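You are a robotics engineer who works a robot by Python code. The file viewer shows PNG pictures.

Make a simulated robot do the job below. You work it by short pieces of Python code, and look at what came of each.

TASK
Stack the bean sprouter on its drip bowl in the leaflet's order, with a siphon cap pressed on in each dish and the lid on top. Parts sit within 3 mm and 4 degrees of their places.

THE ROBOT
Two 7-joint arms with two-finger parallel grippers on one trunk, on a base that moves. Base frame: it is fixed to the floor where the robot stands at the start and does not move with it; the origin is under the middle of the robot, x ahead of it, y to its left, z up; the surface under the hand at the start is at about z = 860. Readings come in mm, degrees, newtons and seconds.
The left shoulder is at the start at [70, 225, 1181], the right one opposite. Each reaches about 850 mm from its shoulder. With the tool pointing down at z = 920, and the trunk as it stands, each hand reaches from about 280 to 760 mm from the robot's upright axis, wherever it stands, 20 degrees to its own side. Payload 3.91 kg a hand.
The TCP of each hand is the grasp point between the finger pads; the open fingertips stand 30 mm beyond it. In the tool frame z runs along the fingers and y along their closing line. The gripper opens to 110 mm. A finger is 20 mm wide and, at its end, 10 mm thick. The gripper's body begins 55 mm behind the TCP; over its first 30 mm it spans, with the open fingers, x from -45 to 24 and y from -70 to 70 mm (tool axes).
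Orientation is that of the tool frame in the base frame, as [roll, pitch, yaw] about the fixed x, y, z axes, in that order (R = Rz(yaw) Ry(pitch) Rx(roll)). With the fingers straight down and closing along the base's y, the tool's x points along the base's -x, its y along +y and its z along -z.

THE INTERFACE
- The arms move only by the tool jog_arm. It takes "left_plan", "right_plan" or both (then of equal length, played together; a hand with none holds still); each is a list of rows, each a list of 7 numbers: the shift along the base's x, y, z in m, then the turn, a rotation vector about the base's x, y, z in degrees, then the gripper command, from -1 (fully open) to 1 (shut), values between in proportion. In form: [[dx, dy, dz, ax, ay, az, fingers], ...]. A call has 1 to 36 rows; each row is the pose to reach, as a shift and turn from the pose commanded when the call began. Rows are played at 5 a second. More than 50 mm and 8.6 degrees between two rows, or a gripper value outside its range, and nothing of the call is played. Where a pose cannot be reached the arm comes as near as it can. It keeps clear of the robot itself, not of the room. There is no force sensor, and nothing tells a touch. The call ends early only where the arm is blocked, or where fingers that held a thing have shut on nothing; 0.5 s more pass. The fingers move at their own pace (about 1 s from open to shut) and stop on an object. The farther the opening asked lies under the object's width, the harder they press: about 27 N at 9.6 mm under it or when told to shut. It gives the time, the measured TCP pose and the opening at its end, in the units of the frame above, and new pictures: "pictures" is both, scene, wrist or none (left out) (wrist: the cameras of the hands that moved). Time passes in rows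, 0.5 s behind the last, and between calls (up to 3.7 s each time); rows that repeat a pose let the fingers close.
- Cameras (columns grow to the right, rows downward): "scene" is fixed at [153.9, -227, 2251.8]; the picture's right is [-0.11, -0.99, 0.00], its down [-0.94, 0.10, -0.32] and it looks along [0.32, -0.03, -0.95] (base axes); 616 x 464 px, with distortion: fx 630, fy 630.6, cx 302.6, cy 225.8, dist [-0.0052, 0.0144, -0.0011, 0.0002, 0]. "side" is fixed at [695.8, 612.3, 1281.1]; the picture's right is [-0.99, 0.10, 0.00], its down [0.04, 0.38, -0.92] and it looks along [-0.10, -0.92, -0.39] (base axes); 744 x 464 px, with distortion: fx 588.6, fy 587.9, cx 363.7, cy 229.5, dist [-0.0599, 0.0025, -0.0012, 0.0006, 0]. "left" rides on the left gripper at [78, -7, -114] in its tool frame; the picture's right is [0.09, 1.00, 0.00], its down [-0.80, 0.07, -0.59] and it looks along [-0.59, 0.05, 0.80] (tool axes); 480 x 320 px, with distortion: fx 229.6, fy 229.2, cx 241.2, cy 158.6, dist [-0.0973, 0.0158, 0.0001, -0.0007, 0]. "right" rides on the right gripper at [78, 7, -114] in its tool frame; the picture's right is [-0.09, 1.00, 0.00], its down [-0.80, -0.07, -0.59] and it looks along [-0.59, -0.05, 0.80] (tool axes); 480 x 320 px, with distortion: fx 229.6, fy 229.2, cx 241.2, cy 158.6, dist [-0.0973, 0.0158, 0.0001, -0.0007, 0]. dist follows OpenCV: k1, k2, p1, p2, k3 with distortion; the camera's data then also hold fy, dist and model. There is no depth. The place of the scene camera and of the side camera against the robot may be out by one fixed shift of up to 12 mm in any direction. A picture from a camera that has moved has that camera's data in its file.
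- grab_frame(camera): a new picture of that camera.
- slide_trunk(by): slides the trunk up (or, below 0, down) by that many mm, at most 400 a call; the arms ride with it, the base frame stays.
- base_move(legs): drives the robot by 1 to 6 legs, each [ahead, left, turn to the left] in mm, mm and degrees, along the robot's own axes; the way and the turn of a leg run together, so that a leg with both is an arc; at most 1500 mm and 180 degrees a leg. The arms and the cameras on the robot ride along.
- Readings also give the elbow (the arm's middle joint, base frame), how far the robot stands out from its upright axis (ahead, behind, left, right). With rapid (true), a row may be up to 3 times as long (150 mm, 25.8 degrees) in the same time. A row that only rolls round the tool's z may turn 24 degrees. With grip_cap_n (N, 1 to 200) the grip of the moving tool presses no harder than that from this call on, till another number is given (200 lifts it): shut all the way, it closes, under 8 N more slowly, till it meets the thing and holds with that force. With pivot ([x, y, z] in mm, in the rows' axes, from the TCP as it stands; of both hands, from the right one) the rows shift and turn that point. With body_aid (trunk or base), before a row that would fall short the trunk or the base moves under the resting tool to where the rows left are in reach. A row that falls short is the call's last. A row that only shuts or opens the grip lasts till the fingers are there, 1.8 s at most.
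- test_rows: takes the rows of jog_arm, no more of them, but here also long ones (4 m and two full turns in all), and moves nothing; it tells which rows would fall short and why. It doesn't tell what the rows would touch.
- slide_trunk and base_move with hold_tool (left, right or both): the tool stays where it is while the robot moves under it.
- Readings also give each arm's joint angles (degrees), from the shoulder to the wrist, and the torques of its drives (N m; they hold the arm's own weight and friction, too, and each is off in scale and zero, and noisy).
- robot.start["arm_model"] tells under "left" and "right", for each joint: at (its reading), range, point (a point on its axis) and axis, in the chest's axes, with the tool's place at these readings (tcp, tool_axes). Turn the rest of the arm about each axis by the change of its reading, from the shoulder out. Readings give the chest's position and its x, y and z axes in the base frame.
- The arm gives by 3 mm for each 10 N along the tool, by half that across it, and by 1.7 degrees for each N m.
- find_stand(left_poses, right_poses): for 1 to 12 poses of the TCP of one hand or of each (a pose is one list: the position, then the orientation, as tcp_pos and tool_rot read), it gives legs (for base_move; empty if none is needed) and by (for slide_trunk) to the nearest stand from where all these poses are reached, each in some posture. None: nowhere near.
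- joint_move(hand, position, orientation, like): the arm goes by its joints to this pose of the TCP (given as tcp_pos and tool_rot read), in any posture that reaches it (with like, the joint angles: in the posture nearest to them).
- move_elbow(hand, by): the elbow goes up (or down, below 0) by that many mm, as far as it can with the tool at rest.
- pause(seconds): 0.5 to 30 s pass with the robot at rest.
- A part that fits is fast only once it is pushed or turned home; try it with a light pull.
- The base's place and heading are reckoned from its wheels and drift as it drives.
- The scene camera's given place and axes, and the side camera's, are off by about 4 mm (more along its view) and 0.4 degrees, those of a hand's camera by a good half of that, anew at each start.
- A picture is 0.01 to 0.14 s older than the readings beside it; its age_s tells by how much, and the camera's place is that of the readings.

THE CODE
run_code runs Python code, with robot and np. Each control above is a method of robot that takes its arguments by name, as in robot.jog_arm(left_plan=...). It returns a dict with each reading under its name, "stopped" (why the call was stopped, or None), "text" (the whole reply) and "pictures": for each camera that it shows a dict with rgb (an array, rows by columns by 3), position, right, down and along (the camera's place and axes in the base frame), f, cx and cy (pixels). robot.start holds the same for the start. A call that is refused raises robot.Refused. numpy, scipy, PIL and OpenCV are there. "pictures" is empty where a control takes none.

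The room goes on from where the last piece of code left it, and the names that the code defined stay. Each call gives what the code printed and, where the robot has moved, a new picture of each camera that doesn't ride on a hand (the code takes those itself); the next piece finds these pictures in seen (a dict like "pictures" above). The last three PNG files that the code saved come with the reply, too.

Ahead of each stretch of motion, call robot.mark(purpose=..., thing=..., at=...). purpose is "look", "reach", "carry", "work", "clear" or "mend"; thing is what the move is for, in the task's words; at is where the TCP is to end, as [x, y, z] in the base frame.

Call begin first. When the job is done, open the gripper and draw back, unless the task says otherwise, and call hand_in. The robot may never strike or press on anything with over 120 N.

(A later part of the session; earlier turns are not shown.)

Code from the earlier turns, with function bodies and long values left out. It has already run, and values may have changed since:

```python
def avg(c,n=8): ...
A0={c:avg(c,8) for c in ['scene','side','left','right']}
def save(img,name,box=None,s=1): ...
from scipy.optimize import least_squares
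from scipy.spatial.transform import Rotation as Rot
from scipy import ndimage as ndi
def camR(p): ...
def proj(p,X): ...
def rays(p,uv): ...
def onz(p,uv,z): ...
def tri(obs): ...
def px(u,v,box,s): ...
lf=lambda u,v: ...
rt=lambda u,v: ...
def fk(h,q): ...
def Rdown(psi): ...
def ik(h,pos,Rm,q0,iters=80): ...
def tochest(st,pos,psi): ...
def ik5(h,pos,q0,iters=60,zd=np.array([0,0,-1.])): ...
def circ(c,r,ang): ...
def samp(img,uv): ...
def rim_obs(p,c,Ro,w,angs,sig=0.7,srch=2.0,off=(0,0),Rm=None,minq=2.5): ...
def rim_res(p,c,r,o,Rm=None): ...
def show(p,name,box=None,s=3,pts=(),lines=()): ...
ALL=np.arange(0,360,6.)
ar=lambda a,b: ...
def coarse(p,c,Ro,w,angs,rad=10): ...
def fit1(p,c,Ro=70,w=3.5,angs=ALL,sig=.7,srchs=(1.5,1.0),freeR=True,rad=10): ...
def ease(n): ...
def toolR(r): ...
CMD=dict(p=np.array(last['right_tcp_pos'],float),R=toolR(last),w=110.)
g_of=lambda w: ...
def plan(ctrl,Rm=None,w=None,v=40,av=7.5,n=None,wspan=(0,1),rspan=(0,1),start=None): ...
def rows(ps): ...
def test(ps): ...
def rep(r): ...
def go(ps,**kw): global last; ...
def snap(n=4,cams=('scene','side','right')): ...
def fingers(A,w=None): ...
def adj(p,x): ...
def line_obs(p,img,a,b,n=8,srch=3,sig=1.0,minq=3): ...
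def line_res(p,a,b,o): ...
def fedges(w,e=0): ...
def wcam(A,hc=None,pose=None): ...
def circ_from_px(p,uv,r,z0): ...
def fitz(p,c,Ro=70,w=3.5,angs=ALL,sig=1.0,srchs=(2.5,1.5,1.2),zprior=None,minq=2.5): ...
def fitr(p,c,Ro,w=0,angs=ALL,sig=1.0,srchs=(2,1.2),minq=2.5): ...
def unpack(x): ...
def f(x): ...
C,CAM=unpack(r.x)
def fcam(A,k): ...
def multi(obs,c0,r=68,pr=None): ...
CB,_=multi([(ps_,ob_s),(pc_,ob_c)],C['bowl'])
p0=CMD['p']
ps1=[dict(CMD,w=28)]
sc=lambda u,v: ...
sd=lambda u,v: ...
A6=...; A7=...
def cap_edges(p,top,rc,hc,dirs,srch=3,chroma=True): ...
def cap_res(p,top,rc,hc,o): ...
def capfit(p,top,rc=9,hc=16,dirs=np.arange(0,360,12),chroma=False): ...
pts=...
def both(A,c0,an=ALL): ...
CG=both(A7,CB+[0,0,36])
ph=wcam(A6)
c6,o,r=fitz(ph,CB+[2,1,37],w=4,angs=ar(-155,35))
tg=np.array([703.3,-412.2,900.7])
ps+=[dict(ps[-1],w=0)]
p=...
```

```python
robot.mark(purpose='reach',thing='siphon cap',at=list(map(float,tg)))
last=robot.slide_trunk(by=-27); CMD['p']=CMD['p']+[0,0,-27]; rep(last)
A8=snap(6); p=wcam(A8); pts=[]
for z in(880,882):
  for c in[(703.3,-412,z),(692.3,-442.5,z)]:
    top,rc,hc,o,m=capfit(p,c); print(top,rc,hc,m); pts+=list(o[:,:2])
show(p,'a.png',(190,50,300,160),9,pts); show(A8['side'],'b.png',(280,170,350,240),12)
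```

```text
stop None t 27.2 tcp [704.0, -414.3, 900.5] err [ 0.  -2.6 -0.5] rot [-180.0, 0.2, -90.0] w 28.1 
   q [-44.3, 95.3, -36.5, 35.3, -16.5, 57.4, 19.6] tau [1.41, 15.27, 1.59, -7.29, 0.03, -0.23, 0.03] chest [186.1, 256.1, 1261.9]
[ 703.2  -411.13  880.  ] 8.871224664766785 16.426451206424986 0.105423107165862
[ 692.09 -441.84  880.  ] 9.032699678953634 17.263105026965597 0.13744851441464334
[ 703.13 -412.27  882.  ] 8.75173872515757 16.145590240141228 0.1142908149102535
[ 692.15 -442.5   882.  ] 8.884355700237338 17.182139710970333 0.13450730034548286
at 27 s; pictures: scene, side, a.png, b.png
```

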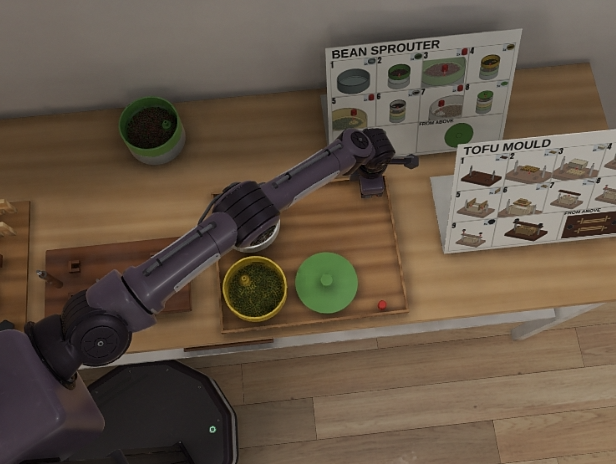

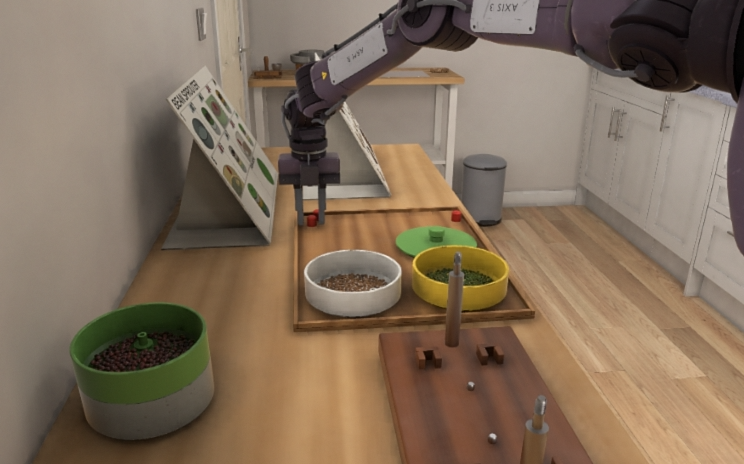

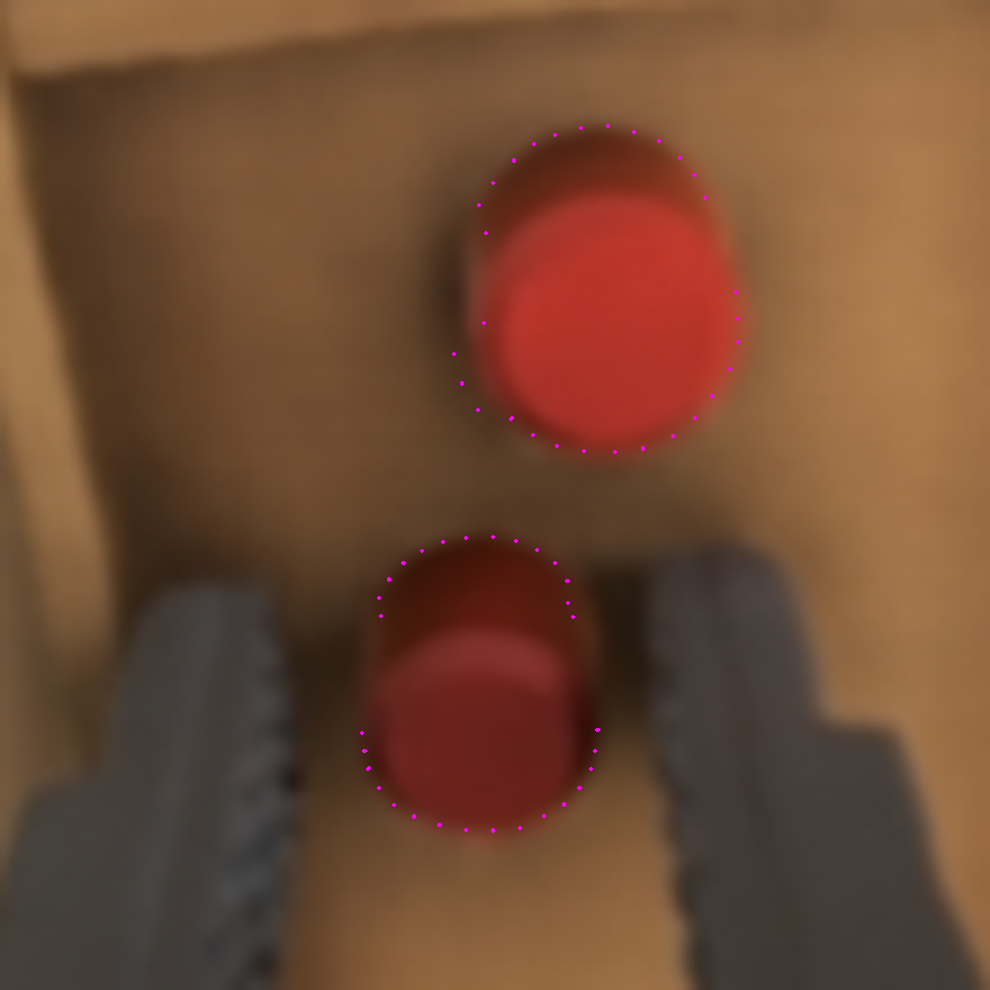

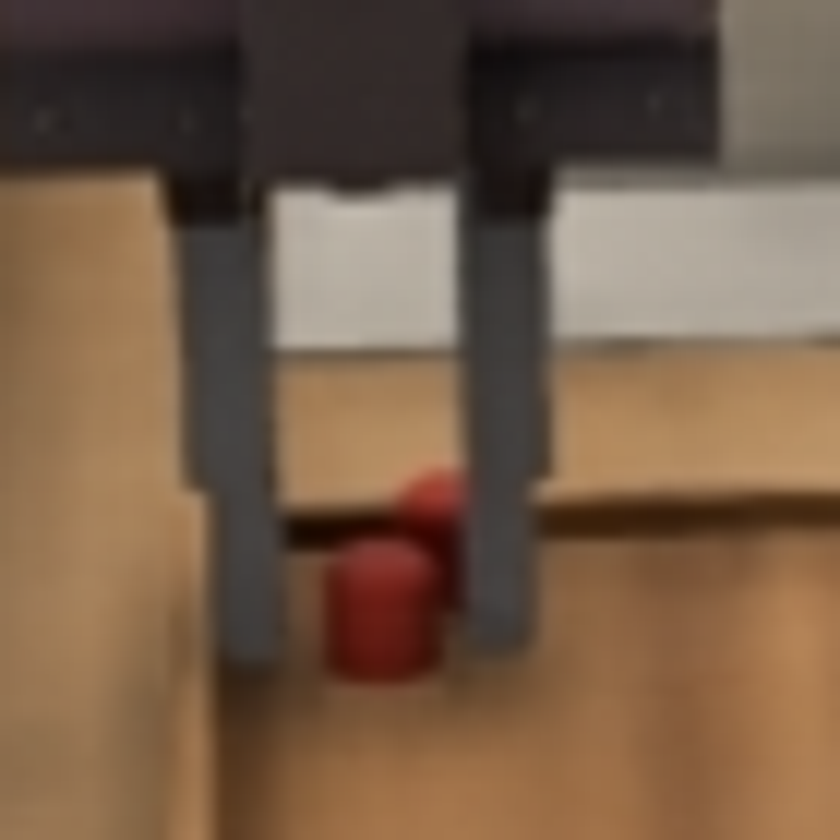

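```python
go([dict(CMD,w=0)]); A9=snap(6); p=wcam(A9)
top=np.array([704,-412.4,882.3]); o=cap_edges(p,top,8.8,16,np.r_[50:131:10,230:311:10],3,False); print(cap_res(p,top,8.8,16,o))
show(p,'a.png',(205,90,285,160),12,o[:,:2])
# tube
ph=wcam(A6); pS=fcam(A0,'side'); pS=fcam(A7,'side'); sh=c6-CG
pS2=dict(pS,position=pS['position']+sh); pC2=dict(fcam(A7,'scene'),position=CAM['scene']['position']+sh)
T0,e=tri([(ph,px(410,353,(20,0),4)),(pS2,px(461,318,(50,270),5))]); print('tube',T0,T0-c6,e)
B0,e=tri([(ph,px(440,329,(20,0),4)),(pS2,px(467,362,(50,270),5))]); print('boss',B0,B0-c6,e)
c,R_,o1,r=fitr(ph,T0,5,w=2,angs=np.arange(0,360,15.)); print(c,R_,len(o1))
c,R_,o2,r=fitr(ph,B0,11,w=0,angs=np.arange(-270,10,15.),minq=1); print(c,R_,len(o2))
show(ph,'b.png',(100,55,160,110),15,np.r_[o1[:,1:3],o2[:,1:3]])
a=np.arange(0,361,10); show(pS2,'c.png',(122,320,166,360),20,[],[proj(pS2,circ(T0,5,a)),proj(pS2,circ(B0,11,a))])
```

```text
stop None t 28.2 tcp [703.7, -414.5, 900.3] err [-0.3 -2.8 -0.7] rot [179.9, 0.2, -90.0] w 17.2 
   q [-44.7, 95.3, -36.3, 35.2, -16.3, 57.6, 19.8] tau [1.81, 15.63, 1.34, -7.41, -0.05, -0.13, -0.02] chest [186.4, 256.1, 1261.9]
[ 0.3  0.3  0.   0.1  0.  -0.1  0.   0.5  0.3 -0.2 -0.3 -0.3 -0.2 -0.3 -0.2 -0.2 -0.2  0. ]
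tube [896.24  44.23 924.54] [  9.59 -34.68 -20.48] [array([-0.3,  0.1]), array([0.1, 0.1])]
boss [896.44  44.24 912.59] [  9.79 -34.67 -32.43] [array([-0.6,  0.1]), array([0.3, 0.1])]
[896.2   44.35 924.54] 4.846009553188382 24
[896.46  44.33 912.59] 10.515635291533815 19
at 28 s; pictures: scene, side, a.png, b.png, c.png
```

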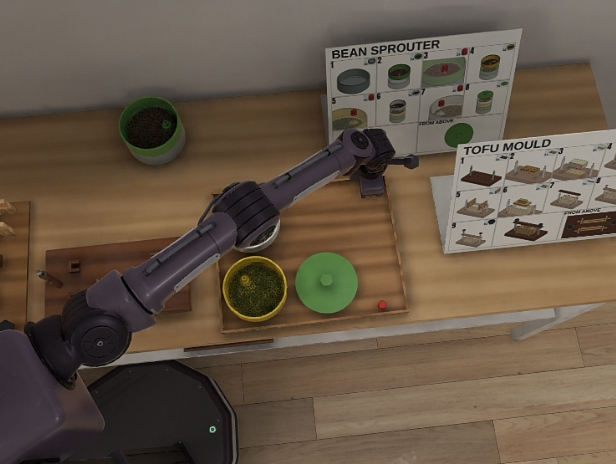

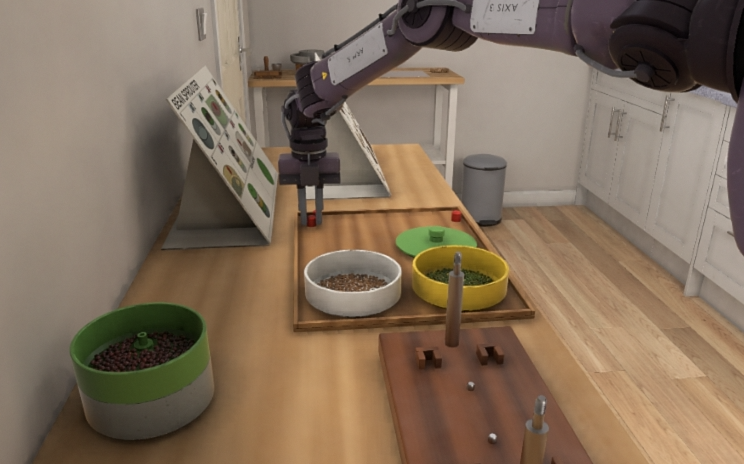

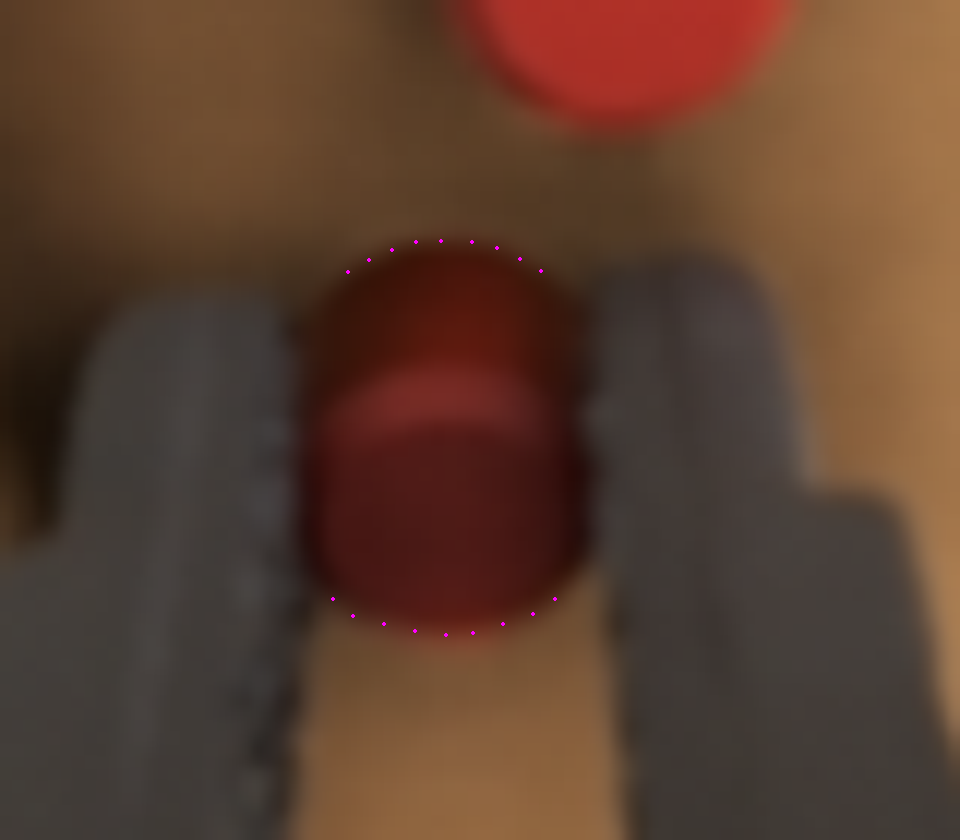

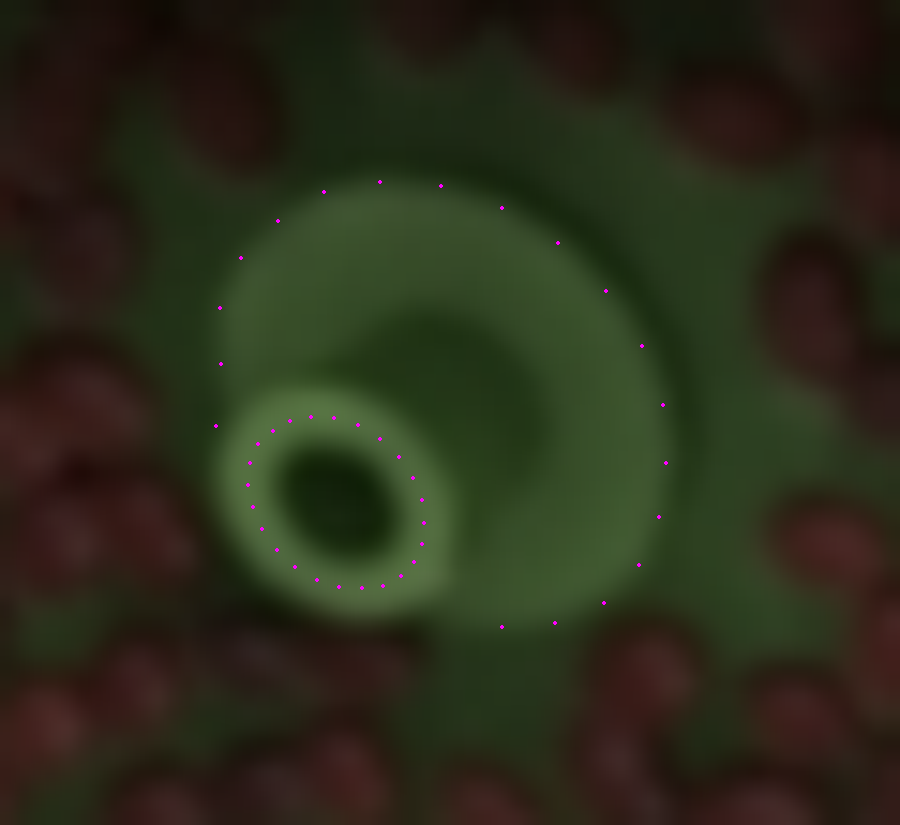

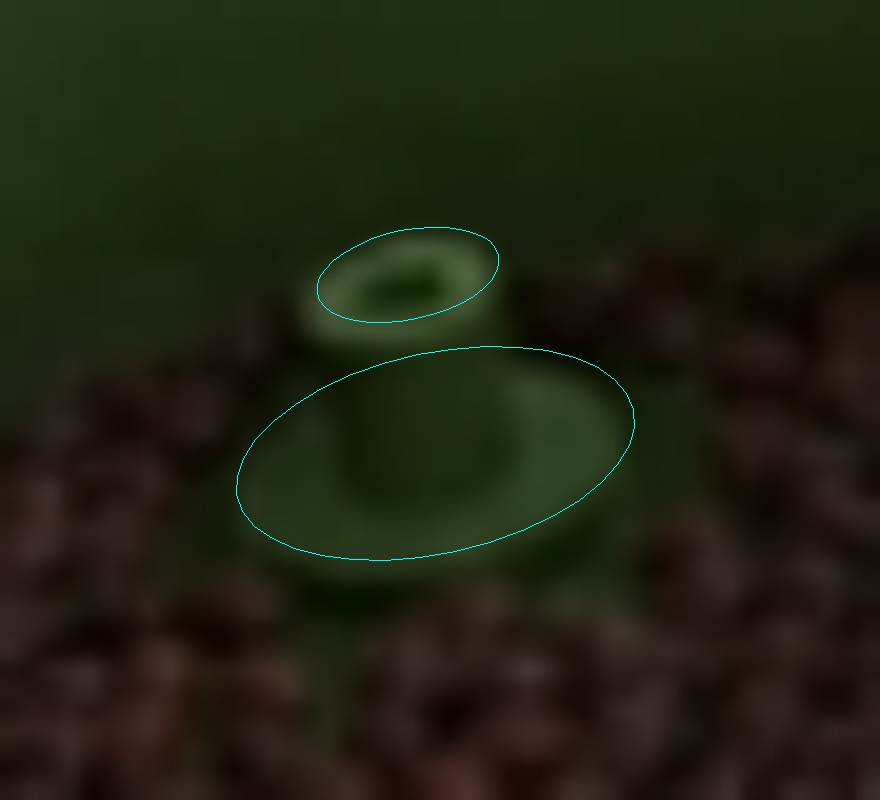

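```python
capb=np.array([0.65,0,34.7]); p0=CMD['p']; Rn=Rdown(95)
tg=np.array([896.3,44.3,924+33])-Rn@capb
ps=plan([p0+[0,0,35],p0+[-20,50,90],tg+[-70,-130,30],tg+[0,0,20],tg],Rn,v=48)
if test(ps+[dict(ps[-1],p=tg-[0,0,55])]):
    robot.mark(purpose='carry',thing='siphon cap onto the tube of the green dish',at=list(map(float,tg-[0,0,45])))
    go(ps); A10=snap(6); show(A10['right'],'a.png',None,2.5); show(A10['side'],'b.png',(50,200,250,400),5)
```

```text
19 rows: every row is in reach
stop None t 32.2 tcp [895.6, 44.5, 992.1] err [-0.64 -0.45  0.4 ] rot [-180.0, 0.3, -85.2] w 17.2 
   q [-52.3, 132.8, 12.0, 70.1, -49.9, 38.5, 44.4] tau [14.43, 7.28, 5.14, -5.2, -0.11, -0.17, -0.01] chest [187.5, 257.5, 1262.7]
at 32 s; pictures: scene, side, a.png, b.png
```

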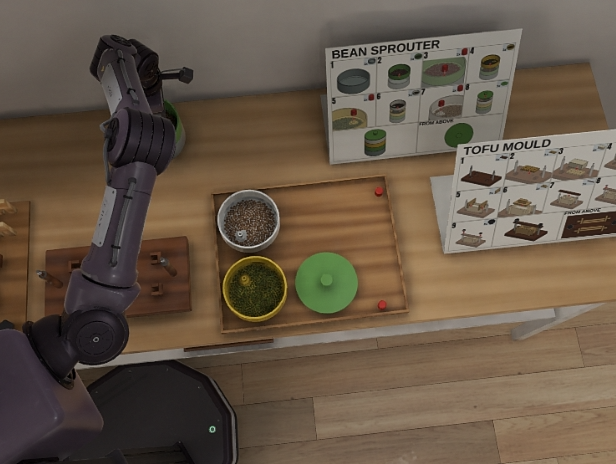

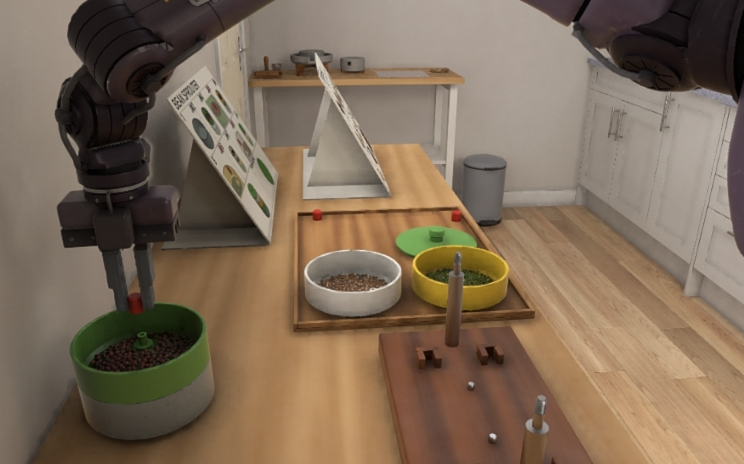

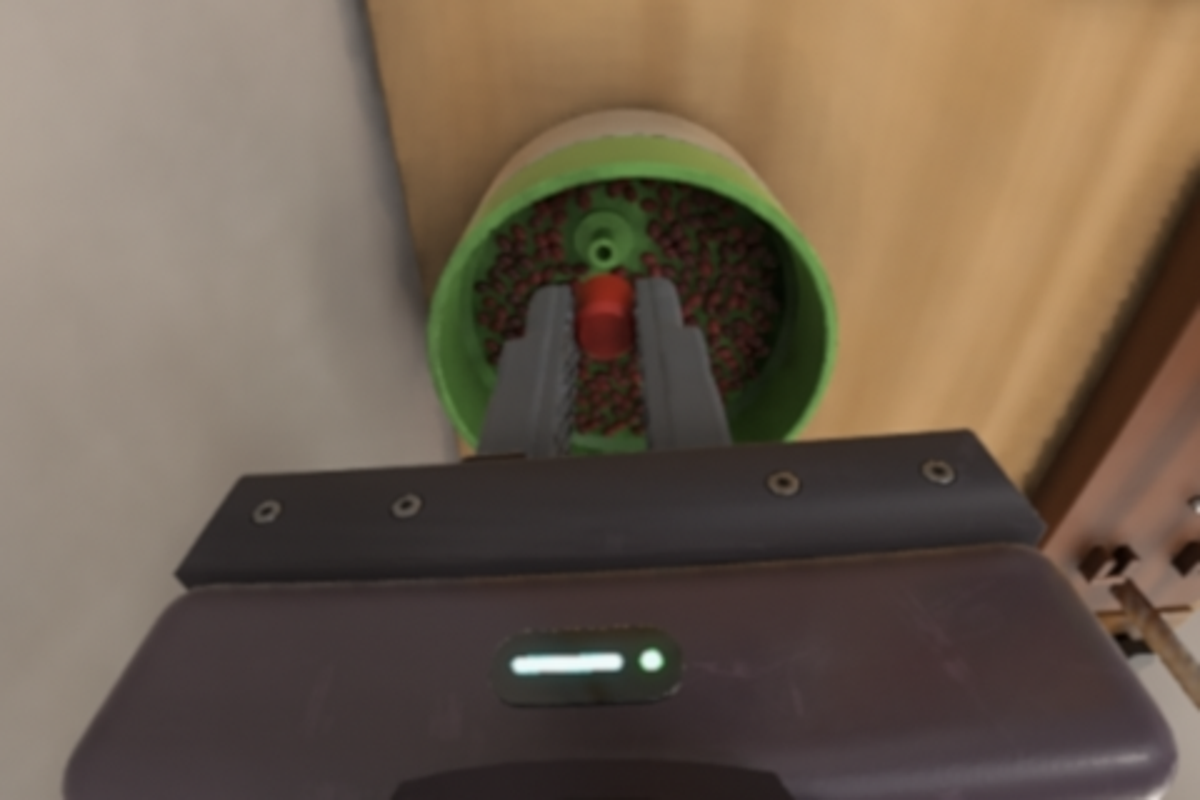

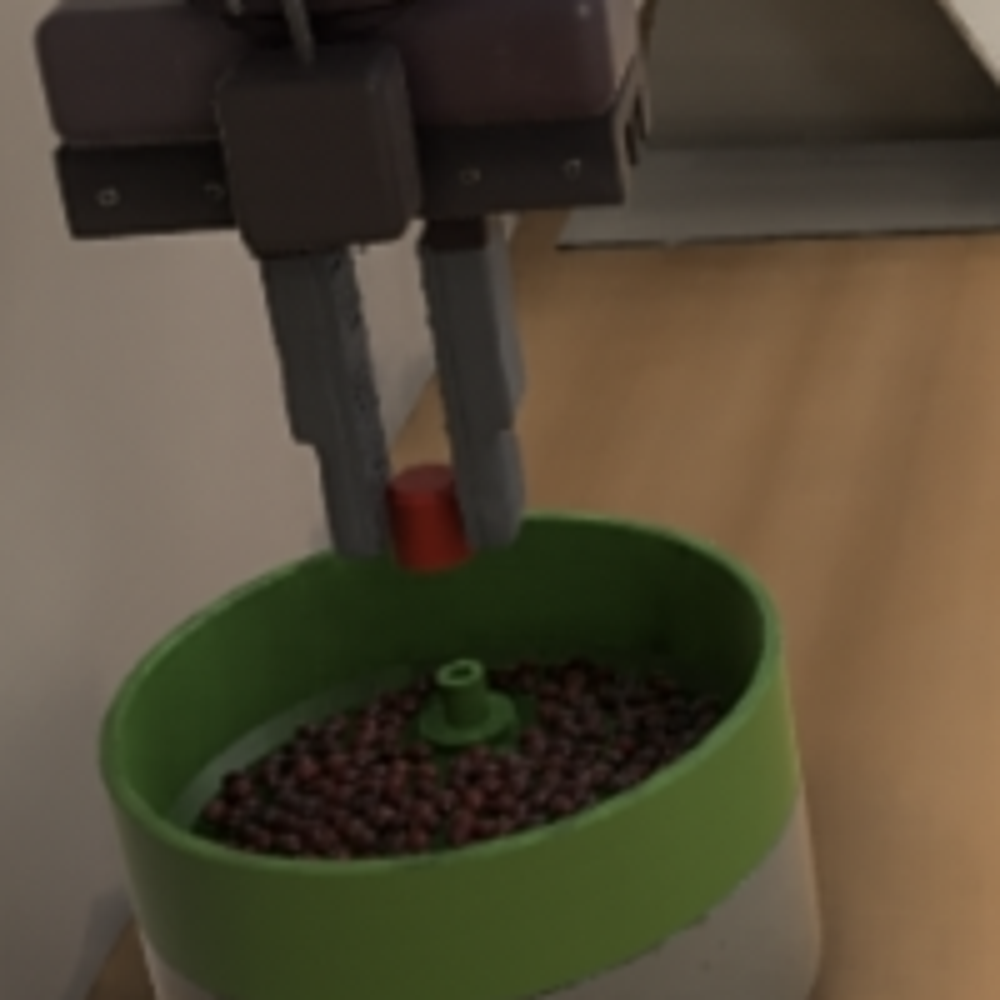

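```python
def mpose(A): return dict(p=A['cmd']['p'],R=A['R'])
def tubefit(p,T,sig=1.0,rad=5):
    c,R_,o,r=fit1(p,T,Ro=4.8,w=2,angs=np.arange(0,360,15.),sig=sig,rad=rad,freeR=False); return c,o
A=A10; ph=wcam(A,pose=mpose(A))
c,o,r=fitz(ph,c6,w=4,angs=ar(-215,30)); print('rim in cmd',c,len(o),np.median(np.abs(r))); sh=c-CG
pS=fcam(A,'side'); pS['position']=pS['position']+sh
T1,ot=tubefit(ph,np.r_[896.3,44.3,c[2]-21]); T2,ot2=tubefit(pS,T1,.7,3); T3,m=multi([(ph,ot),(pS,ot2)],T1,3.8); print('tube',T1,T2,T3,T3-c,m)
top=A['cmd']['p']+A['R']@(capb-[0,0,16]); print('cap top by grasp',top)
oh=cap_edges(ph,top,8.9,16,np.r_[60:121:10,230:311:10],3,True); os_=cap_edges(pS,top,8.9,16,np.r_[30:141:10,220:311:10],3,True)
s=least_squares(lambda x:np.r_[cap_res(ph,x[:3],x[3],x[4],oh),cap_res(pS,x[:3],x[3],x[4],os_),(x[3]-9)*2],np.r_[top,9,16],loss='soft_l1',f_scale=.2); print('cap top tri',s.x,np.median(np.abs(s.fun)))
show(ph,'a.png',(160,40,350,190),6,np.r_[o[:,1:3],ot[:,1:3],oh[:,:2]]); show(pS,'b.png',(110,280,170,360),12,np.r_[ot2[:,1:3],os_[:,:2]])
```

```text
rim in cmd [886.88  77.87 943.86] 40 0.14746943813547642
tube [896.72  43.46 922.86] [896.72  44.19 922.86] [896.8   43.62 922.49] [  9.92 -34.25 -21.37] 0.21327977592707847
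cap top by grasp [896.29  44.4  973.  ]
cap top tri [896.11  45.17 972.36   9.04  16.55] 0.19071892528484824
at 32 s; pictures: a.png, b.png
```

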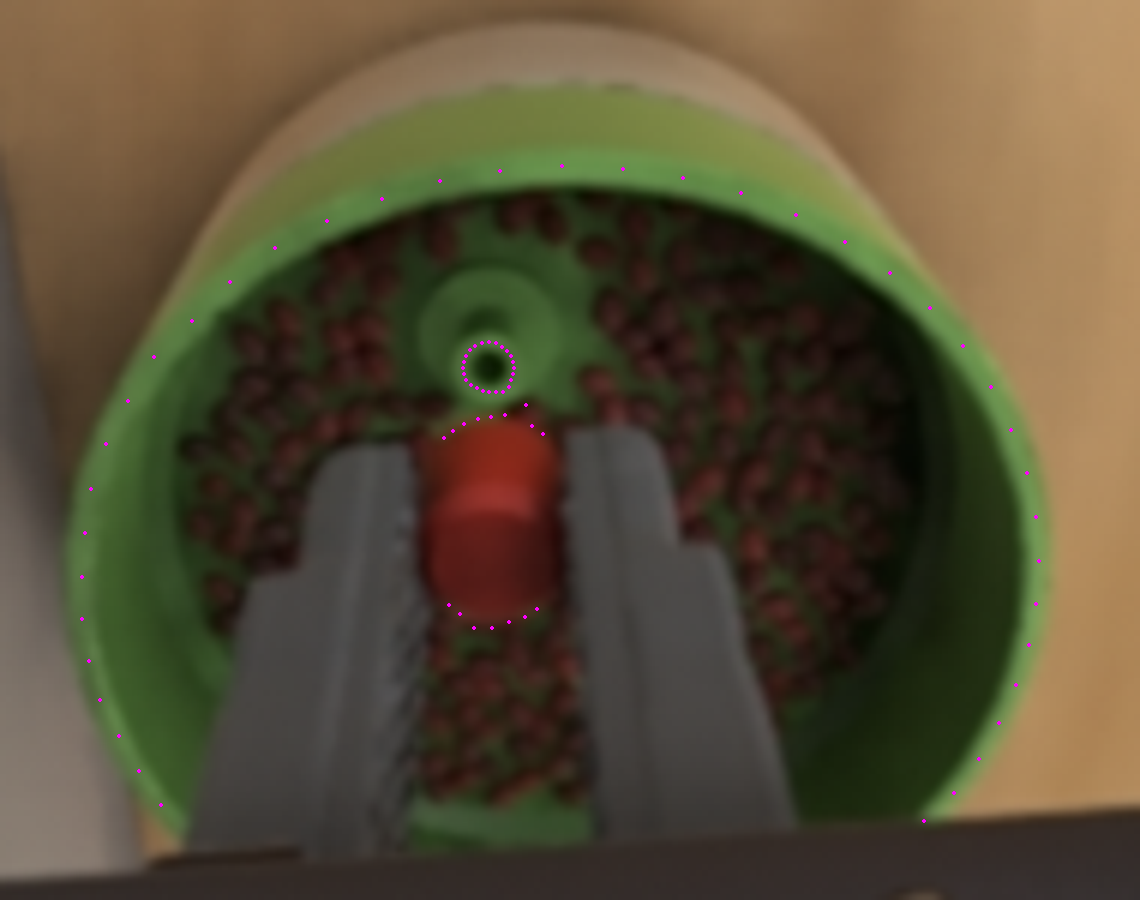

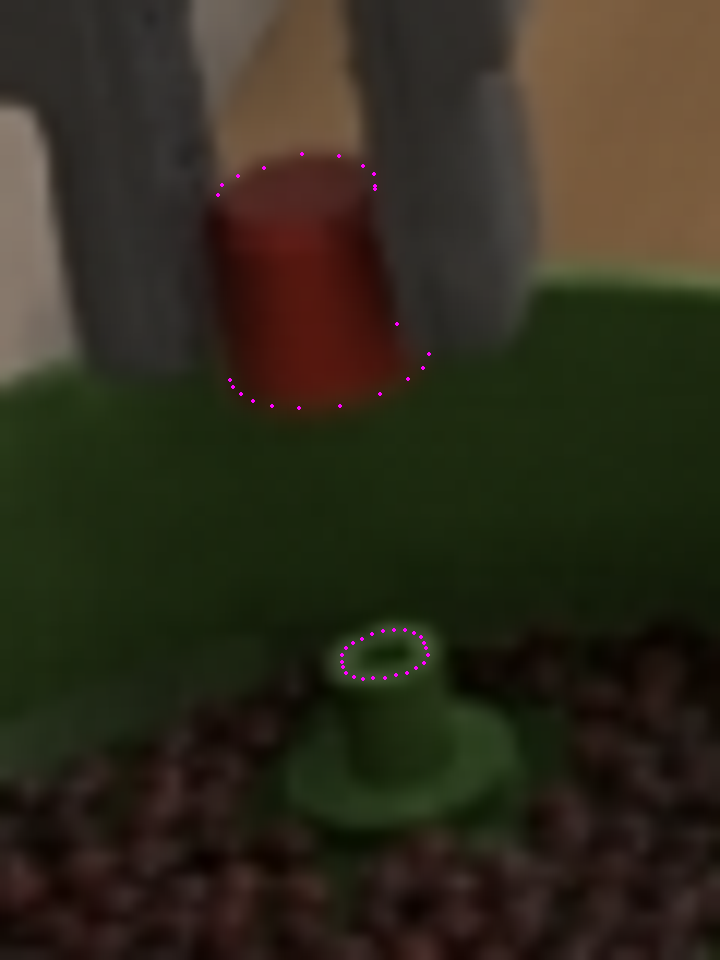

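```python
TUBE=T3-sh  # in the fixed cameras' frame
p0=CMD['p']; tg=p0+[0.6,-1.2,-32]
go(plan([p0+[.6,-1.2,-15],tg],n=4)); A11=snap(6)
def capcheck(A,CD,TB,an,side=True,nm=('a.png','b.png')):
    ph=wcam(A,pose=mpose(A))
    c,o,r=fitz(ph,CD+[2.5,0,0],w=4,angs=an,srchs=(5,2,1.5)); sh=c-CD; print('rim in cmd',c,'shift',sh,len(o),np.median(np.abs(r)).round(2))
    pS=fcam(A,'side'); pS['position']=pS['position']+sh
    top=A['cmd']['p']+A['R']@(capb-[0,0,16]); print('cap bottom - tube top (by grasp)',top-[0,0,16]-TB-sh)
    oh=cap_edges(ph,top,8.9,16,np.r_[60:121:10,230:311:10],3,True); print('hand res',cap_res(ph,top,8.9,16,oh))
    a=np.arange(0,361,10); os_=np.zeros((0,4))
    if side:
        os_=cap_edges(pS,top,8.9,16,np.r_[50:141:10,220:311:10],3,True)
        s=least_squares(lambda x:np.r_[cap_res(ph,x[:3],x[3],x[4],oh),cap_res(pS,x[:3],x[3],x[4],os_),(x[3]-9)*2],np.r_[top,9,16],loss='soft_l1',f_scale=.2); print('cap bottom - tube top (tri)',s.x[:3]-[0,0,8+s.x[4]/2]-TB-sh,s.x[3:])
    show(ph,nm[0],(190,65,295,165),9,oh[:,:2],[proj(ph,circ(TB+sh-[0,0,12],10.8,a))])
    u=proj(pS,TB+sh)[0]; pS['rgb']=pS['rgb']*1.6
    show(pS,nm[1],(u[0]-40,u[1]-50,u[0]+40,u[1]+30),12,os_[:,:2],[proj(pS,circ(TB+sh-[0,0,12],10.8,a))])
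    return sh
capcheck(A11,CG,TUBE,ar(-200,15))
```

```text
stop None t 33.3 tcp [896.0, 41.7, 959.1] err [-0.84 -2.05 -0.6 ] rot [-180.0, 0.3, -85.2] w 17.2 
   q [-57.5, 132.1, 13.5, 68.7, -46.4, 36.9, 45.7] tau [14.65, 6.25, 5.41, -5.11, 0.01, -0.21, 0.0] chest [187.7, 257.5, 1262.6]
rim in cmd [886.95  78.92 944.87] shift [2.86 0.15 0.73] 32 0.11
cap bottom - tube top (by grasp) [ 0.02 -1.47  1.5 ]
hand res [ 1.4  1.3  0.3  0.6  1.   0.4 -0.2 -0.3 -0.4 -0.3 -0.1 -0.3 -0.1 -0.1 -0.   0. ]
cap bottom - tube top (tri) [-0.08 -0.86  0.99] [ 8.96 16.7 ]
at 33 s; pictures: scene, side, a.png, b.png
```

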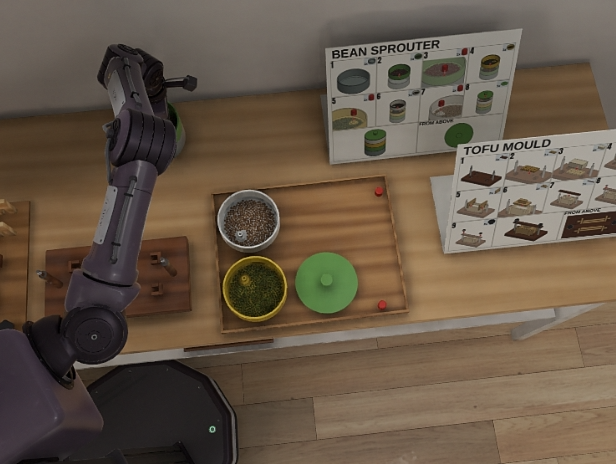

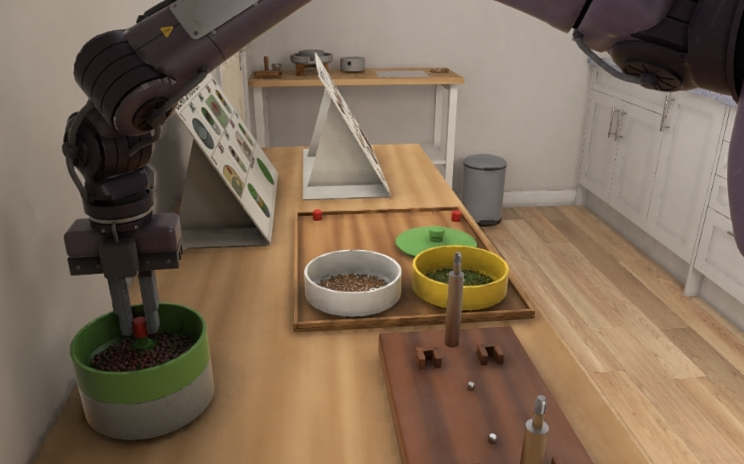

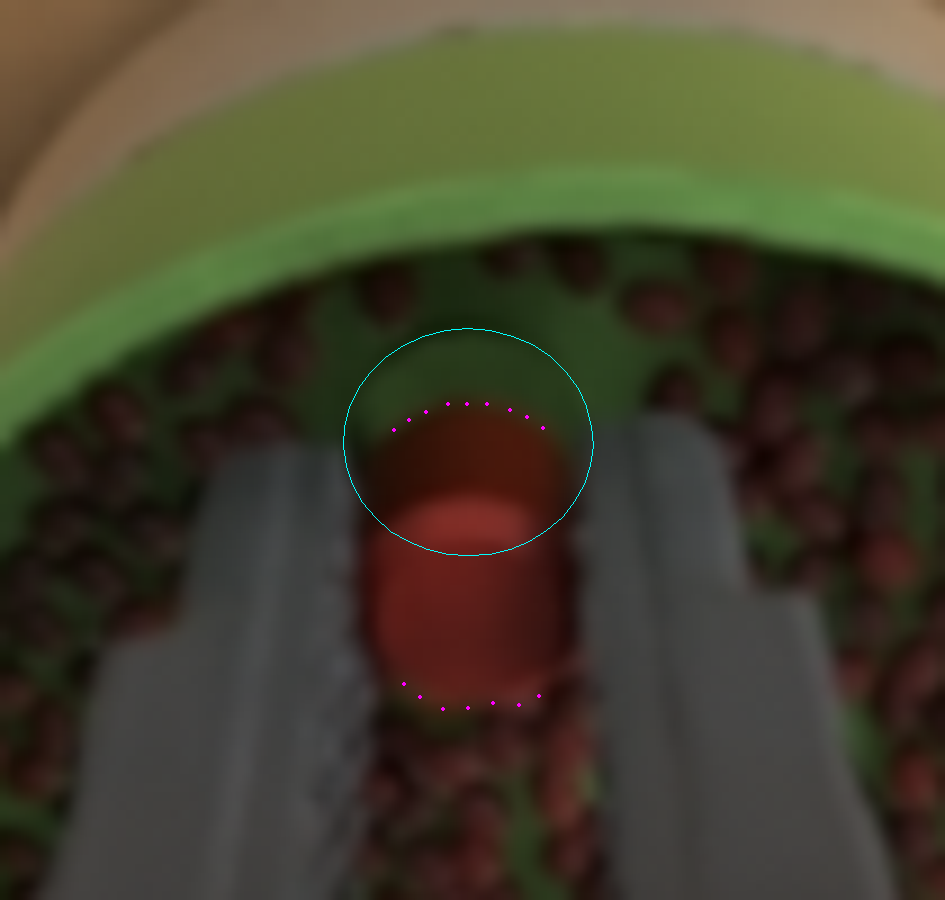

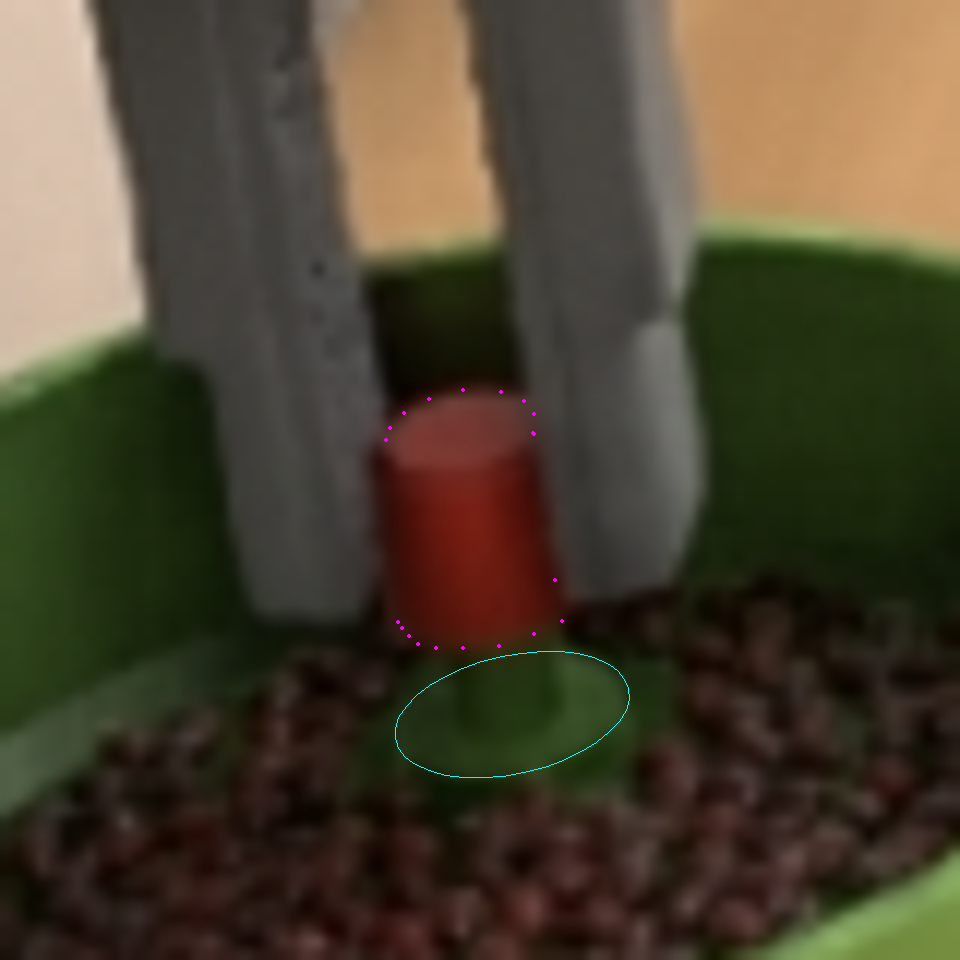

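```python
p0=CMD['p']; tg=p0+[0,0.8,-15]
robot.mark(purpose='work',thing='press the siphon cap on in the green dish',at=list(map(float,tg)))
go([dict(CMD,p=p0+d) for d in np.array([[0,.8,-1],[0,.8,-4],[0,.8,-8],[0,.8,-12],[0,.8,-15]])]); A12=snap(6)
capcheck(A12,CG,TUBE,ar(-195,10))
```

```text
stop None t 34.6 tcp [896.1, 43.6, 947.8] err [-0.74 -0.95  3.1 ] rot [-179.8, 0.2, -85.2] w 17.2 
   q [-59.6, 132.0, 14.3, 68.2, -45.1, 36.0, 46.4] tau [11.83, 5.67, 4.71, -4.21, 0.04, 0.06, 0.0] chest [186.3, 258.0, 1263.2]
rim in cmd [887.52  78.44 941.8 ] shift [ 3.44 -0.33 -2.34] 29 0.09
cap bottom - tube top (by grasp) [ -0.48  -0.21 -10.43]
hand res [ 0.7  1.   1.   0.7  0.2  0.3  0.2 -0.3 -0.3 -0.3 -0.2 -0.3 -0.1  0.1  0.1  0.2]
cap bottom - tube top (tri) [ -0.75   0.24 -10.73] [ 8.96 16.63]
at 35 s; pictures: scene, side, a.png, b.png
```

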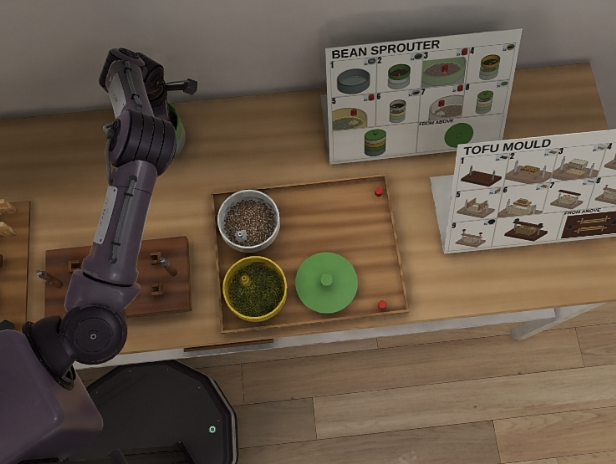

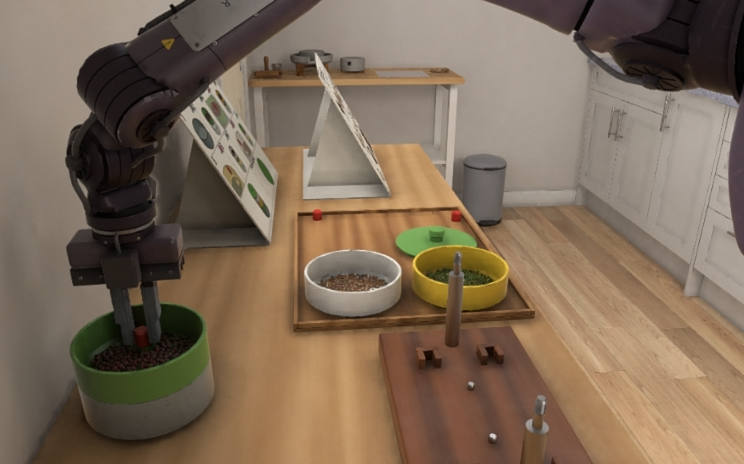

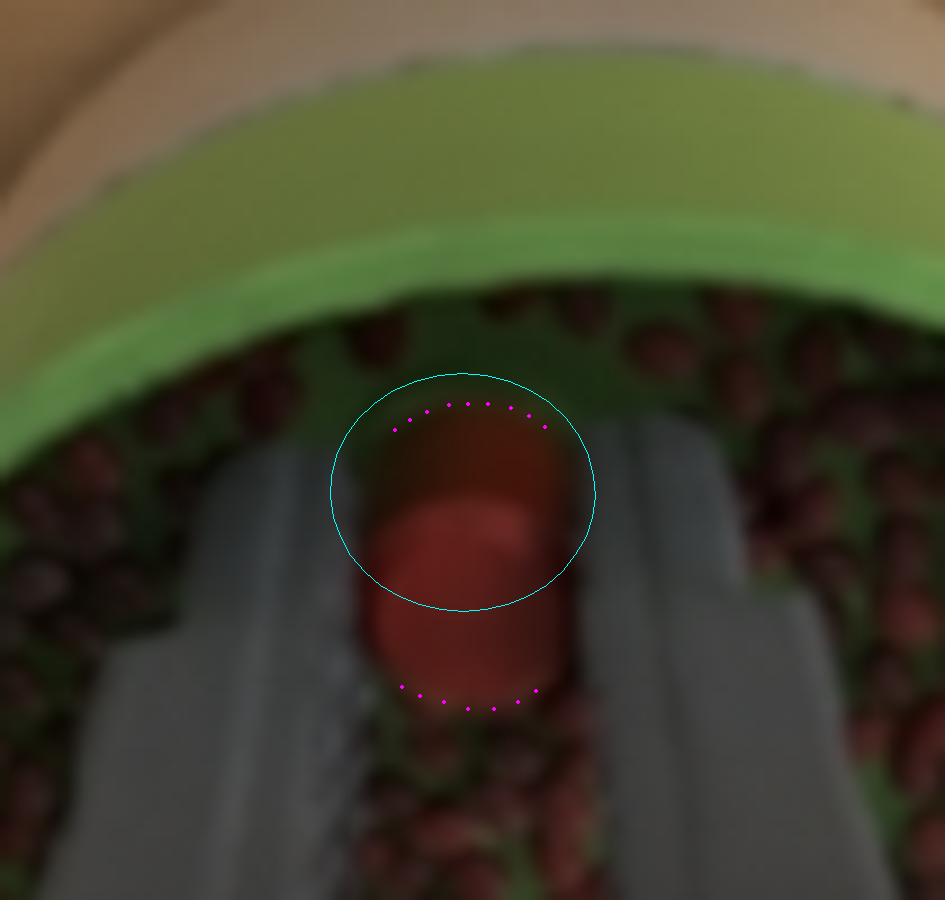

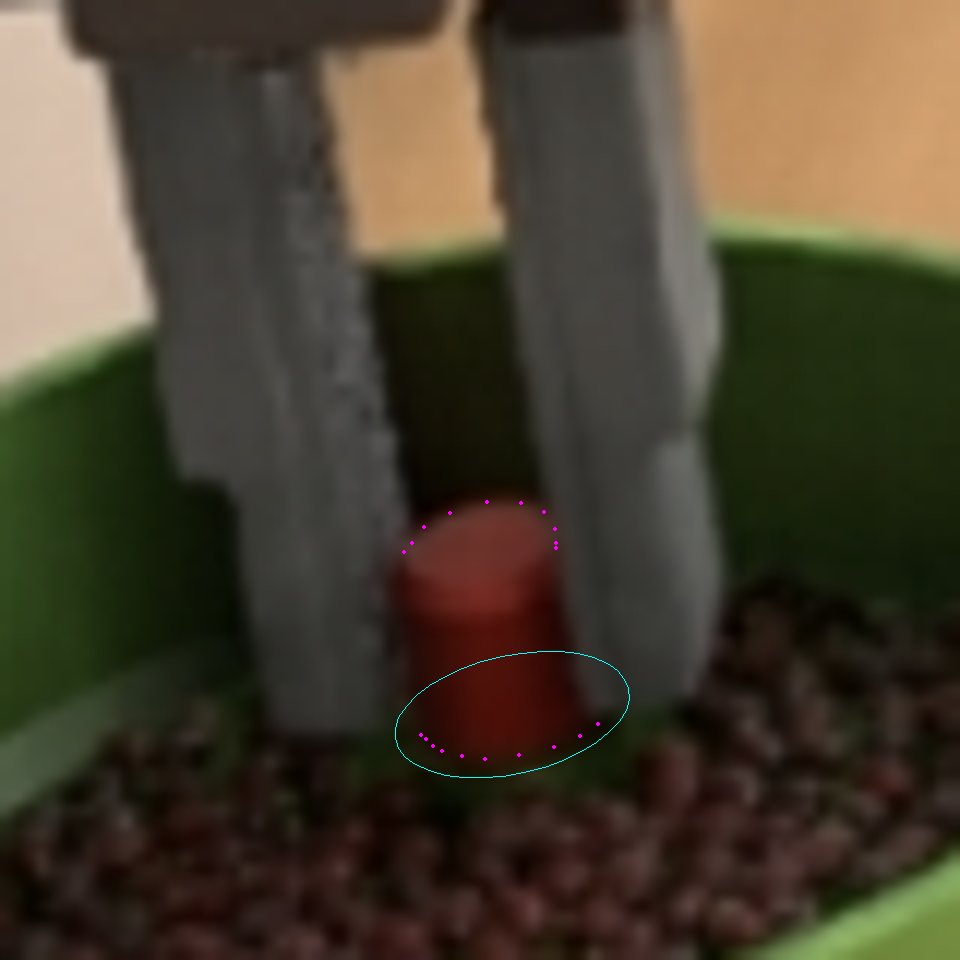

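```python
p0=CMD['p']
go([dict(CMD,p=p0+d) for d in np.array([[0.3,0,-2],[0.5,0,-4.5]])]); A13=snap(6)
capcheck(A13,CG,TUBE,ar(-195,10))
```

```text
stop None t 35.2 tcp [895.7, 42.4, 947.0] err [-1.64 -2.15  6.8 ] rot [-179.9, 0.2, -85.4] w 17.2 
   q [-60.4, 132.3, 14.4, 67.4, -44.9, 36.6, 46.4] tau [9.63, 5.51, 4.31, -3.18, 0.75, -0.32, -0.01] chest [185.7, 258.2, 1263.0]
rim in cmd [887.7   78.82 938.33] shift [ 3.61  0.06 -5.81] 29 0.12
cap bottom - tube top (by grasp) [ -0.19  -0.6  -11.46]
hand res [ 1.1  1.9  1.3  0.8  0.2  0.4  0.3 -0.5 -0.7 -0.6 -0.3 -0.4 -0.1 -0.2 -0.1 -0.1]
cap bottom - tube top (tri) [ -0.53  -0.06 -11.63] [ 8.9  16.76]
at 35 s; pictures: scene, side, a.png, b.png
```

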